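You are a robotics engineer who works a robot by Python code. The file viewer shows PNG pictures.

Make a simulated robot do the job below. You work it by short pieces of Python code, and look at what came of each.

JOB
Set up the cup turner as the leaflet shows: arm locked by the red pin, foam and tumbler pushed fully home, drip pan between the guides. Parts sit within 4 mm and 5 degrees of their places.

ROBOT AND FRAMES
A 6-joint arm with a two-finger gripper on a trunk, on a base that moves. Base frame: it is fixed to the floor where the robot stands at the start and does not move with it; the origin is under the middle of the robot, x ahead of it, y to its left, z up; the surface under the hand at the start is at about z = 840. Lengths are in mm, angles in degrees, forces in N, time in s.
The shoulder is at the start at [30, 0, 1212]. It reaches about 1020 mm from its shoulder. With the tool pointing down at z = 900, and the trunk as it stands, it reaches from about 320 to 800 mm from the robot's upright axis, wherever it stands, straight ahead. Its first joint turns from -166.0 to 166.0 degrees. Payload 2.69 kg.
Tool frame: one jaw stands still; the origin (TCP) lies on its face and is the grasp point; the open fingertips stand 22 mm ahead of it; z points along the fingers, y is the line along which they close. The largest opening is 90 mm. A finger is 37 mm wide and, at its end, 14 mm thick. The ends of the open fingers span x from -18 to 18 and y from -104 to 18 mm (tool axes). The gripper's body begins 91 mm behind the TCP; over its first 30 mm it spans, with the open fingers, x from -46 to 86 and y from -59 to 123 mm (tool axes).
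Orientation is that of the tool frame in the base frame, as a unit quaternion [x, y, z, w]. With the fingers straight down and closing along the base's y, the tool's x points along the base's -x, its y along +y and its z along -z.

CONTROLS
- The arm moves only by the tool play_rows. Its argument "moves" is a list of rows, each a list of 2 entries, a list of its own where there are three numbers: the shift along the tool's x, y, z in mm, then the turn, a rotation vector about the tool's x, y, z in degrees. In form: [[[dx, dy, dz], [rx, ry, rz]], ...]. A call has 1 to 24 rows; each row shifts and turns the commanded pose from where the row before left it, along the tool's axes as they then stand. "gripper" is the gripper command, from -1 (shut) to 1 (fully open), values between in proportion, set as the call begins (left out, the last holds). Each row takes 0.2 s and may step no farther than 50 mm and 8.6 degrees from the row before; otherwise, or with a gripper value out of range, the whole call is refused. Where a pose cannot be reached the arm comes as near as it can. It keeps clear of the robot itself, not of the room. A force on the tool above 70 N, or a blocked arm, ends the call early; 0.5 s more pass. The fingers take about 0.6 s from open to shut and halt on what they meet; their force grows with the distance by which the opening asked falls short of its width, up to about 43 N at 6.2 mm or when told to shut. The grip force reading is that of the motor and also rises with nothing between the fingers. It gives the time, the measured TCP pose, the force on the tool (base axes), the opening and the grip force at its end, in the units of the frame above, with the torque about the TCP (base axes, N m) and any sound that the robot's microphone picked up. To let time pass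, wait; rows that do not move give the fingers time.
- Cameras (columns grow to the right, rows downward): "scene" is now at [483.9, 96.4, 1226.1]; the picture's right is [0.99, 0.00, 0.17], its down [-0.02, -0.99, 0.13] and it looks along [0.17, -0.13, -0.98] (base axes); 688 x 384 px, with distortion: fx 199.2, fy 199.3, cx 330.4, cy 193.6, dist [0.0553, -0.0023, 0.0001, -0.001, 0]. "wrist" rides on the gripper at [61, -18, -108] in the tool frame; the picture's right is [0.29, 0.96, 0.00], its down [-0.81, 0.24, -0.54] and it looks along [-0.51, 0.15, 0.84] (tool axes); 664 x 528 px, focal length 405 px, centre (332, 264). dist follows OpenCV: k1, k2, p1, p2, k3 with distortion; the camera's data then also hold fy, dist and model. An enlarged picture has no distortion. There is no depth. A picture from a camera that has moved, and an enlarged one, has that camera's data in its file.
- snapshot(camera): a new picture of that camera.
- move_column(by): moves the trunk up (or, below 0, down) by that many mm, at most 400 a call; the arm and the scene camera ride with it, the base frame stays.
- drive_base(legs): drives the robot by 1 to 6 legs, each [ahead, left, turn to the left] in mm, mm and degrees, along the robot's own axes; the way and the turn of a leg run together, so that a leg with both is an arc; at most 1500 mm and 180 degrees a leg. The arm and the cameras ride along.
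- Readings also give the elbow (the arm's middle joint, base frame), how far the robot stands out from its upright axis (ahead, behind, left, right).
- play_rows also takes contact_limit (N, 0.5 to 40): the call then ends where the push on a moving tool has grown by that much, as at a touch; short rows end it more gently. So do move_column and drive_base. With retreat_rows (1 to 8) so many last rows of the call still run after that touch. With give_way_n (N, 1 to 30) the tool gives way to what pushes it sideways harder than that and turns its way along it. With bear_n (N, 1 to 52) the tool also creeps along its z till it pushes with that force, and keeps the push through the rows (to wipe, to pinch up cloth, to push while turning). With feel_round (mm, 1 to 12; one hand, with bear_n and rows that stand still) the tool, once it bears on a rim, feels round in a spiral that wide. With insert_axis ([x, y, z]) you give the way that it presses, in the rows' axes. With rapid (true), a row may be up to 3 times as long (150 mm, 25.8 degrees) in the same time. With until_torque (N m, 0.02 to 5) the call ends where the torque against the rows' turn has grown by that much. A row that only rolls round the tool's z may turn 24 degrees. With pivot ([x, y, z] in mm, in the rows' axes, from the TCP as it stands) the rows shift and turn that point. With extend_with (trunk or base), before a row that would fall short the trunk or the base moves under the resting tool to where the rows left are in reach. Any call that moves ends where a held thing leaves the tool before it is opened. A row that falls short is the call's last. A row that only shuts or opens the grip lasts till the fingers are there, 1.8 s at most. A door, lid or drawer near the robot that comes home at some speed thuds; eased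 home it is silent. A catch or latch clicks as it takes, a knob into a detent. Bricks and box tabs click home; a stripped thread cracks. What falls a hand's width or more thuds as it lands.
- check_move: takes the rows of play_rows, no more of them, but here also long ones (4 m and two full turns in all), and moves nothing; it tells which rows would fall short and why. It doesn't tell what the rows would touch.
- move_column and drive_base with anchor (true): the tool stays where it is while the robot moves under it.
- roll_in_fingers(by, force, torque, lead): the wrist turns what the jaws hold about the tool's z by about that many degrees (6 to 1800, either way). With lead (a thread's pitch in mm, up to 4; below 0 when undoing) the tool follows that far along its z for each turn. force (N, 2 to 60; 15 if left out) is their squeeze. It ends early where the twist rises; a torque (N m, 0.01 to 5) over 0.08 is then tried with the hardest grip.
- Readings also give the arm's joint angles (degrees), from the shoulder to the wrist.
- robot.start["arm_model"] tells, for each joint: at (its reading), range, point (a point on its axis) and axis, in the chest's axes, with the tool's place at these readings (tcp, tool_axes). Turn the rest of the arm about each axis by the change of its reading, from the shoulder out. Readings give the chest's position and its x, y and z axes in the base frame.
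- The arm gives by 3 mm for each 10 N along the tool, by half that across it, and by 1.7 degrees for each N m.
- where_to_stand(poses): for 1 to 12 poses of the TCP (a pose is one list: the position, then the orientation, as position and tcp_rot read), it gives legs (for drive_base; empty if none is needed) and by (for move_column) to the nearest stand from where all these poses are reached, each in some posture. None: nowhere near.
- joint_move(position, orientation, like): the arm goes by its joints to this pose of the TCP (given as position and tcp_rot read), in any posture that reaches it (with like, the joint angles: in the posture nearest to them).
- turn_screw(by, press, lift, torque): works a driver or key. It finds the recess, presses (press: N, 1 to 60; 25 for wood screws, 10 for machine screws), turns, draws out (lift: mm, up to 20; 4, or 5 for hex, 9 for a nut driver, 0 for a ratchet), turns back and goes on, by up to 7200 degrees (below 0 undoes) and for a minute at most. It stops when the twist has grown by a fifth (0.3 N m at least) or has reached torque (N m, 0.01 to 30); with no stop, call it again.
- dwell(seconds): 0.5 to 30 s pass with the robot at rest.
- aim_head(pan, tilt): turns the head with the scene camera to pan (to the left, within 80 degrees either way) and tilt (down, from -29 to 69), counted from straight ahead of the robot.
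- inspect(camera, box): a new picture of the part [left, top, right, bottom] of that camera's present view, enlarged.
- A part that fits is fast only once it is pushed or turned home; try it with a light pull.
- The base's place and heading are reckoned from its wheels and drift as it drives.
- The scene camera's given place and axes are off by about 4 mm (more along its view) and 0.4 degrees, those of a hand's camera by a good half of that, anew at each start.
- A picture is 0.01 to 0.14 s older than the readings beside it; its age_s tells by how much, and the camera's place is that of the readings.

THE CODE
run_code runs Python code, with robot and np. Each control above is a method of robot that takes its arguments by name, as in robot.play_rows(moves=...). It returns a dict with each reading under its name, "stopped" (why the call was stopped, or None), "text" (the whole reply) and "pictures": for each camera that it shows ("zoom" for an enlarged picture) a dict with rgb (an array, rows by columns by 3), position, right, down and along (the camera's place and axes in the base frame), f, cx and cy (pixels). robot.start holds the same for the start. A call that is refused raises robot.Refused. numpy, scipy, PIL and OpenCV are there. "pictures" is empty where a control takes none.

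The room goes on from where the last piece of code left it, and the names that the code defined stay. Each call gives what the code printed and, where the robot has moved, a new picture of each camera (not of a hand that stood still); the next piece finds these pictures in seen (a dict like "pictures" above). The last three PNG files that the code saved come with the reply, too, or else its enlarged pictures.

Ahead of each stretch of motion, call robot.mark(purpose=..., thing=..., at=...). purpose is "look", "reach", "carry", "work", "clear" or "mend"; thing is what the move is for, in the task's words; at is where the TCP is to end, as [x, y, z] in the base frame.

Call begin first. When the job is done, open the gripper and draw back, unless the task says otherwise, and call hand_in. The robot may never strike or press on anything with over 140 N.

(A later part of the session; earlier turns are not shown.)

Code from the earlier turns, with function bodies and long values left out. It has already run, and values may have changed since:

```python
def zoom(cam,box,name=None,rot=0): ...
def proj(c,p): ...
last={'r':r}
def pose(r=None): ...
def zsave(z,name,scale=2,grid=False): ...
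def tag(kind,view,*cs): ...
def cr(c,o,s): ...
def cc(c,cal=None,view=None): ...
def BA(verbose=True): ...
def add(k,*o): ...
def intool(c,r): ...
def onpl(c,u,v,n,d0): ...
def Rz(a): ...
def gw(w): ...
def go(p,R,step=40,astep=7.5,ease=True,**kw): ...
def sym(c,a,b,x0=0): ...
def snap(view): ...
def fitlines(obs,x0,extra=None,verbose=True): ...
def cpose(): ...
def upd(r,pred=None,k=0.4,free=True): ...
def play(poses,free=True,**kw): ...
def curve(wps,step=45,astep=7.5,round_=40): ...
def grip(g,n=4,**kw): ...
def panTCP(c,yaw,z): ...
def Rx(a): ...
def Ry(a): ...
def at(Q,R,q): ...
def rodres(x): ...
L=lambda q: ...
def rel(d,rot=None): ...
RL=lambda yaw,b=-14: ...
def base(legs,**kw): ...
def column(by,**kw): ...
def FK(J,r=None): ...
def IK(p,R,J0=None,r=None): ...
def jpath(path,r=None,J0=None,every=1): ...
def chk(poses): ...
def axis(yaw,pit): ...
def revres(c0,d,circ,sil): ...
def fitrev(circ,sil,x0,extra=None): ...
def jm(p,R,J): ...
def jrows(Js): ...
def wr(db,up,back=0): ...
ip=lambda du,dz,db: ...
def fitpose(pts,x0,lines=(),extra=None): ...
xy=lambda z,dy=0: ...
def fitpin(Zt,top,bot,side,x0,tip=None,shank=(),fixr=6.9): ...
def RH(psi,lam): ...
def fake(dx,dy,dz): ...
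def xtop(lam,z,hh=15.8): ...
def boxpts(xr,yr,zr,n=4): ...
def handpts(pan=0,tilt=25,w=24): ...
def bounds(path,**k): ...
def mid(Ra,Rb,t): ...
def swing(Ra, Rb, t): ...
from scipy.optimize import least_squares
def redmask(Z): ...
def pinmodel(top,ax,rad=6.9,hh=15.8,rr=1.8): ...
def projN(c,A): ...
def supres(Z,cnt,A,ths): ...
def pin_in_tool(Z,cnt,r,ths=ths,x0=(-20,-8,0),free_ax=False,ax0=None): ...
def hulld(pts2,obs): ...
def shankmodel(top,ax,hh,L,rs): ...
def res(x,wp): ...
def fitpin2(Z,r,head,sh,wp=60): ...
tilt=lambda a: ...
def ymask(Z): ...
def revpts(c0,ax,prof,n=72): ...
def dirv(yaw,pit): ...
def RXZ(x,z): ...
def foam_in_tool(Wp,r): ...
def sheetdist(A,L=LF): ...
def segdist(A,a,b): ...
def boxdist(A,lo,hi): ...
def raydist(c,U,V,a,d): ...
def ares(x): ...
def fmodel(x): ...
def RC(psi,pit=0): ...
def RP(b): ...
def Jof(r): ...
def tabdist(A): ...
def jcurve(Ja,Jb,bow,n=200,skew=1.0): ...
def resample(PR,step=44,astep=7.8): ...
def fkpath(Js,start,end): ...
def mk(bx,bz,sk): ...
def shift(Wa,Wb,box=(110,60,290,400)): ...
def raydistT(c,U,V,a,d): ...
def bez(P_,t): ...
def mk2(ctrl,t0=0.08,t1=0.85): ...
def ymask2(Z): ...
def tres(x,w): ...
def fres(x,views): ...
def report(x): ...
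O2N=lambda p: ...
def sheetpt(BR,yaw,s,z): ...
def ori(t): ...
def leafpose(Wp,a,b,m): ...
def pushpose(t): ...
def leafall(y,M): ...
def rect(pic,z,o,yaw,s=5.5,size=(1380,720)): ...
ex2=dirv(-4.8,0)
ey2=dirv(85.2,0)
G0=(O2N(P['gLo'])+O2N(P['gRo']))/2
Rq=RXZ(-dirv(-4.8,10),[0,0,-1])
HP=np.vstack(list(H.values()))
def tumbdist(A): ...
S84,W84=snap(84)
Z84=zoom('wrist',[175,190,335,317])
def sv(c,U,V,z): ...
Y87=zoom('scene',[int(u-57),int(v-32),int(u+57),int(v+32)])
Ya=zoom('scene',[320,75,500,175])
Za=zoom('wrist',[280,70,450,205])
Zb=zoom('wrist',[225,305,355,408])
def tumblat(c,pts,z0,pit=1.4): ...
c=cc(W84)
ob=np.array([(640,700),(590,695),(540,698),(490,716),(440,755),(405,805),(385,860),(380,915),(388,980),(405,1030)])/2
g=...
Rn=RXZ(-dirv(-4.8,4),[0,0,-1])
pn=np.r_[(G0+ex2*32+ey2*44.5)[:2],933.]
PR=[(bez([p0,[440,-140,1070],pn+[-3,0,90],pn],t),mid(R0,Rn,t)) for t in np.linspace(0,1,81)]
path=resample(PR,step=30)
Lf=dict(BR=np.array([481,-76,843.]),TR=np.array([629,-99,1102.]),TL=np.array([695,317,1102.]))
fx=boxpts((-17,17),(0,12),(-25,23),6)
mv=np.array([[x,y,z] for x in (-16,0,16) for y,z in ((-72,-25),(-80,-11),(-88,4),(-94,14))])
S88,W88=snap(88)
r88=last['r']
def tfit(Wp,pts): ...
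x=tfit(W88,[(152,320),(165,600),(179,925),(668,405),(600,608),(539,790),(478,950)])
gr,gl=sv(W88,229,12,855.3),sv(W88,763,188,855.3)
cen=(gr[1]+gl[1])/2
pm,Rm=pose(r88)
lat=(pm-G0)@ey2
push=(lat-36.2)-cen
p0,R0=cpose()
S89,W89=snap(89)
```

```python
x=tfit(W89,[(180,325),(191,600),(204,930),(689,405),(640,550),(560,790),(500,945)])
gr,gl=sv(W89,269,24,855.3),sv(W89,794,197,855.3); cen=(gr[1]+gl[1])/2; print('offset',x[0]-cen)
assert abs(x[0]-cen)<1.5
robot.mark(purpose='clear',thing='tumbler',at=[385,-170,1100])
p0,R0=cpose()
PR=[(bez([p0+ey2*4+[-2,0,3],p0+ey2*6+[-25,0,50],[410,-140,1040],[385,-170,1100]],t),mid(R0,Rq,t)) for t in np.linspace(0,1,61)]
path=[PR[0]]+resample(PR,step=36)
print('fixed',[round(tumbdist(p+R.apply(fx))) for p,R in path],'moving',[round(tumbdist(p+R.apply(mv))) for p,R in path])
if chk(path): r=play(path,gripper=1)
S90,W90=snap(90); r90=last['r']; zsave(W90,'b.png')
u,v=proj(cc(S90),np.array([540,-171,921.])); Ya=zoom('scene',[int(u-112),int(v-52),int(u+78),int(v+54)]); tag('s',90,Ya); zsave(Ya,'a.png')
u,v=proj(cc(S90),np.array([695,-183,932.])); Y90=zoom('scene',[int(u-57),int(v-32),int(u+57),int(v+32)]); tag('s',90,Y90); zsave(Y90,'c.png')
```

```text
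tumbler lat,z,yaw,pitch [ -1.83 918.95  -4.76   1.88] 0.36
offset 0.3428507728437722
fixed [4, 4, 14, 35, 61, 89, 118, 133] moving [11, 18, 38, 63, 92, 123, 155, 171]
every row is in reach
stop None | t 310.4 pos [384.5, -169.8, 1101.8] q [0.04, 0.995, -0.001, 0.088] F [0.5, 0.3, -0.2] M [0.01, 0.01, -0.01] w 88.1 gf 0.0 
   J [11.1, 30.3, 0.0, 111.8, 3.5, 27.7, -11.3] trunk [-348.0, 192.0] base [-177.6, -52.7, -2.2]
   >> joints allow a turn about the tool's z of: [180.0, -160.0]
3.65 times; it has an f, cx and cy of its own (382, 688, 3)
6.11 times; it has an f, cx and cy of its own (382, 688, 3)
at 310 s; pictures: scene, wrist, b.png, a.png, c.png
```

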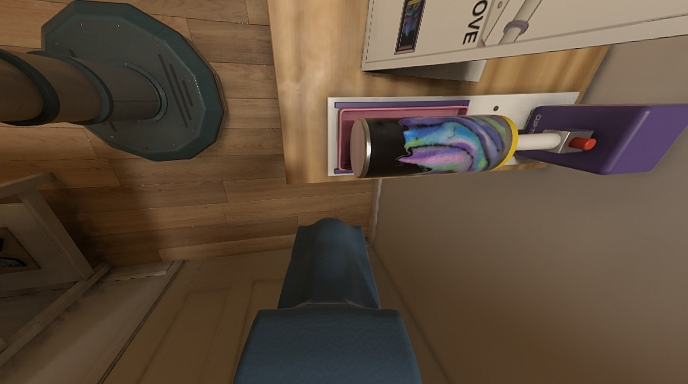

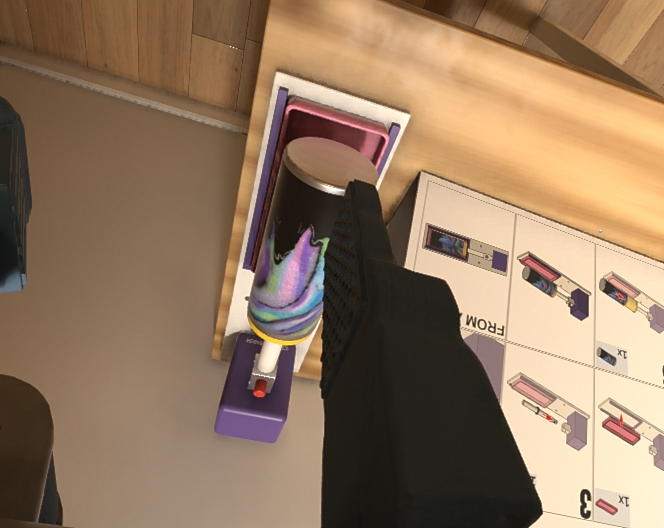

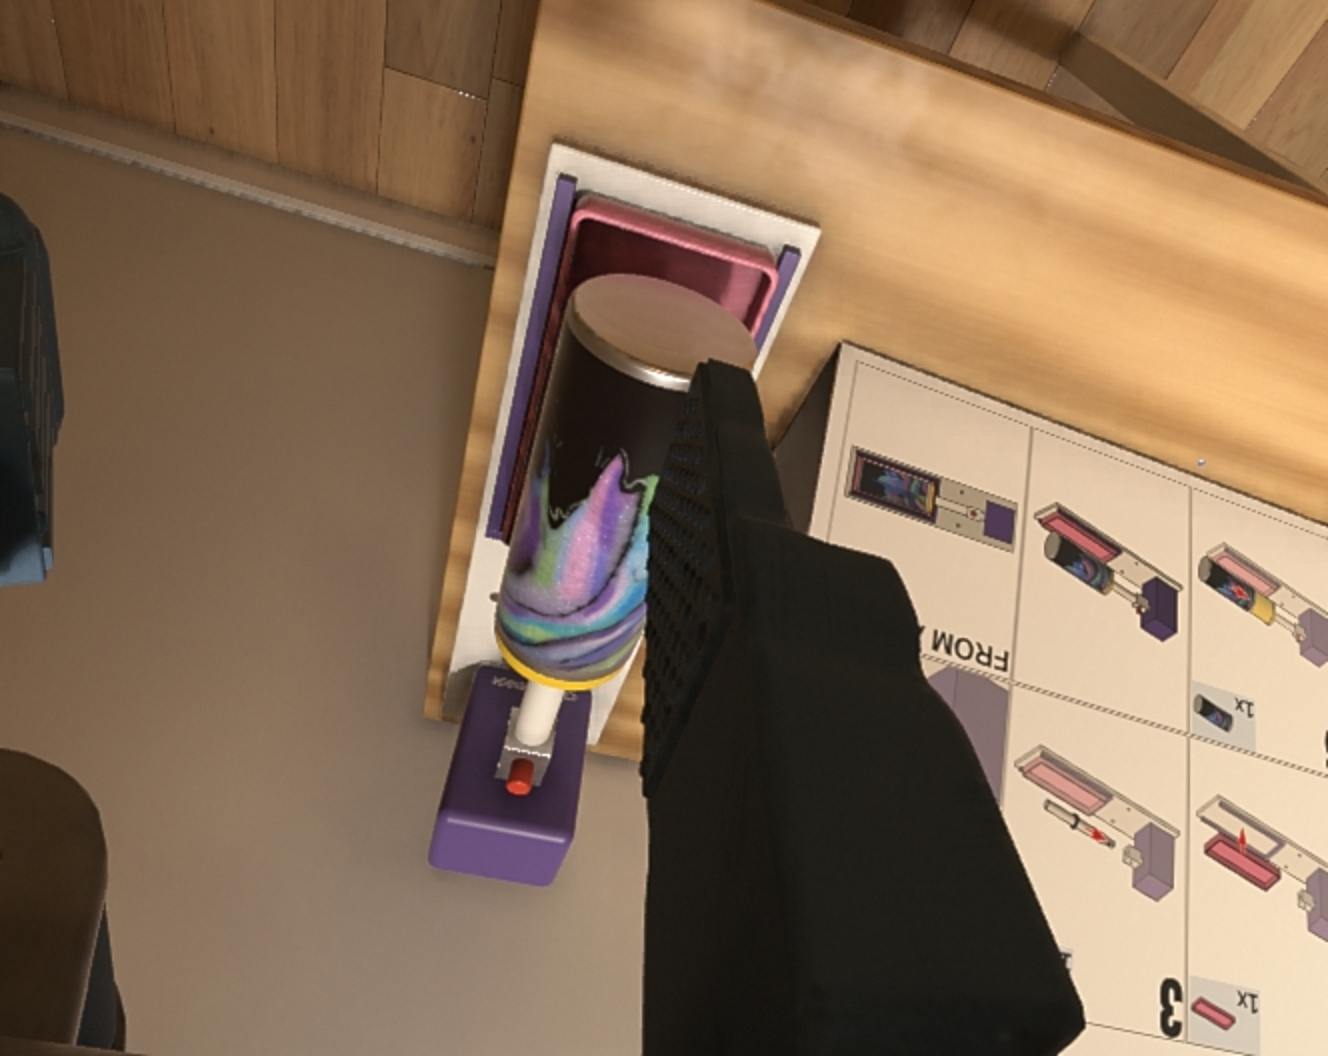

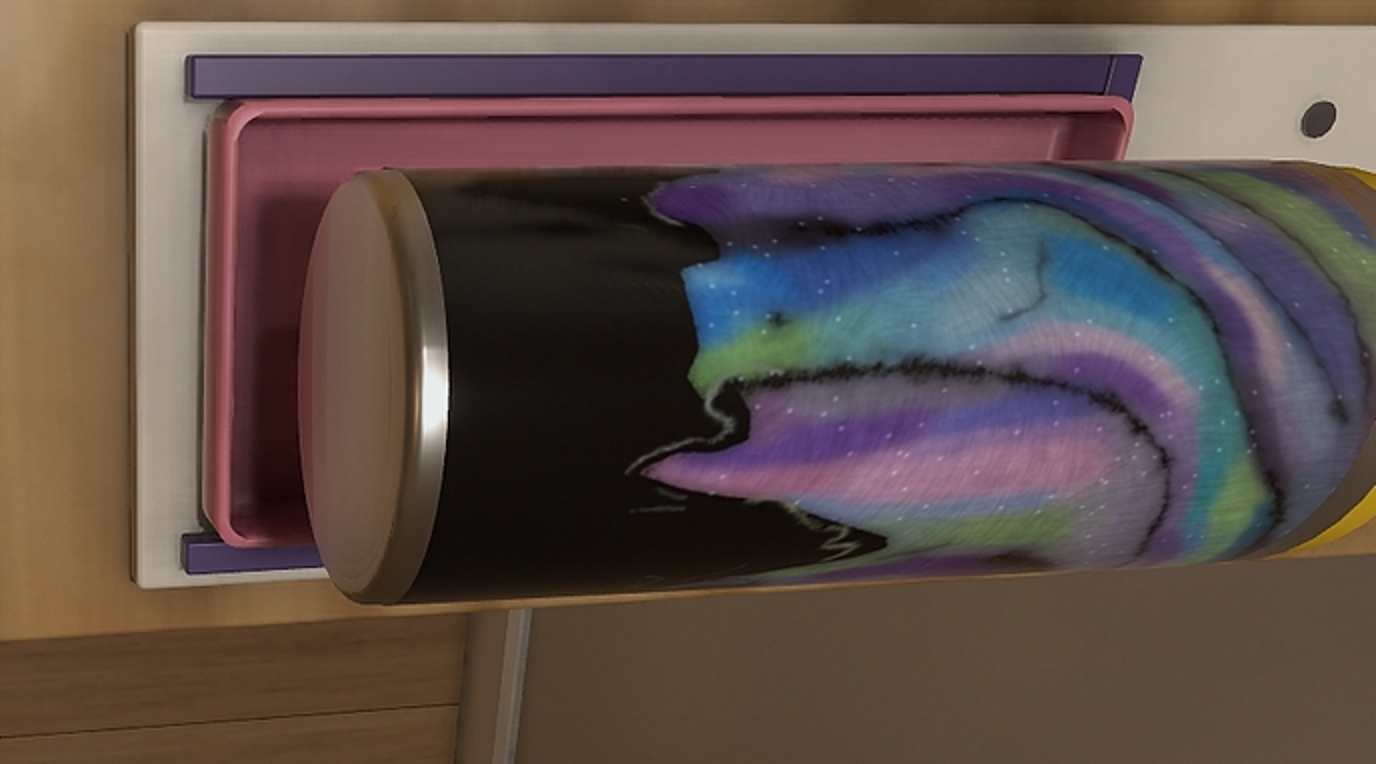

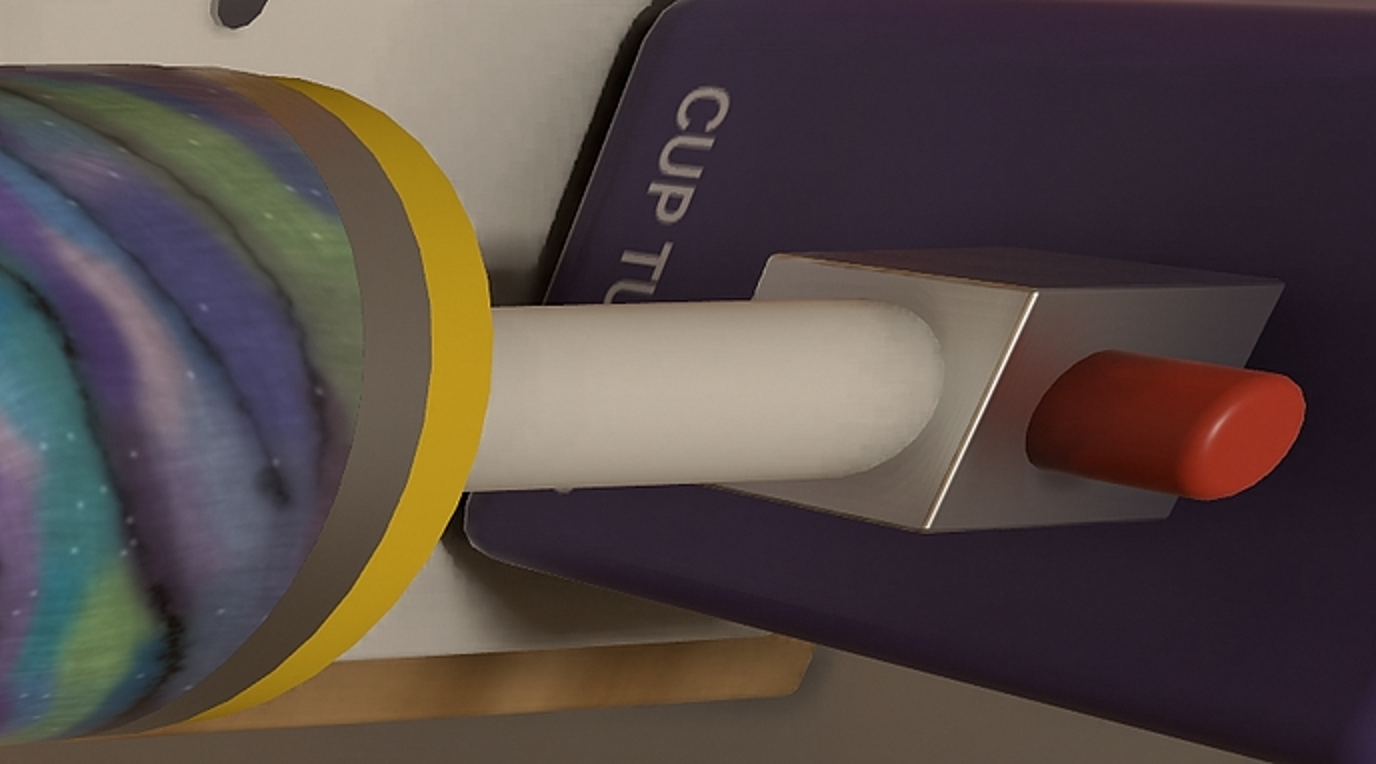

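Request:
hand_in()

```text
Handed in.
```

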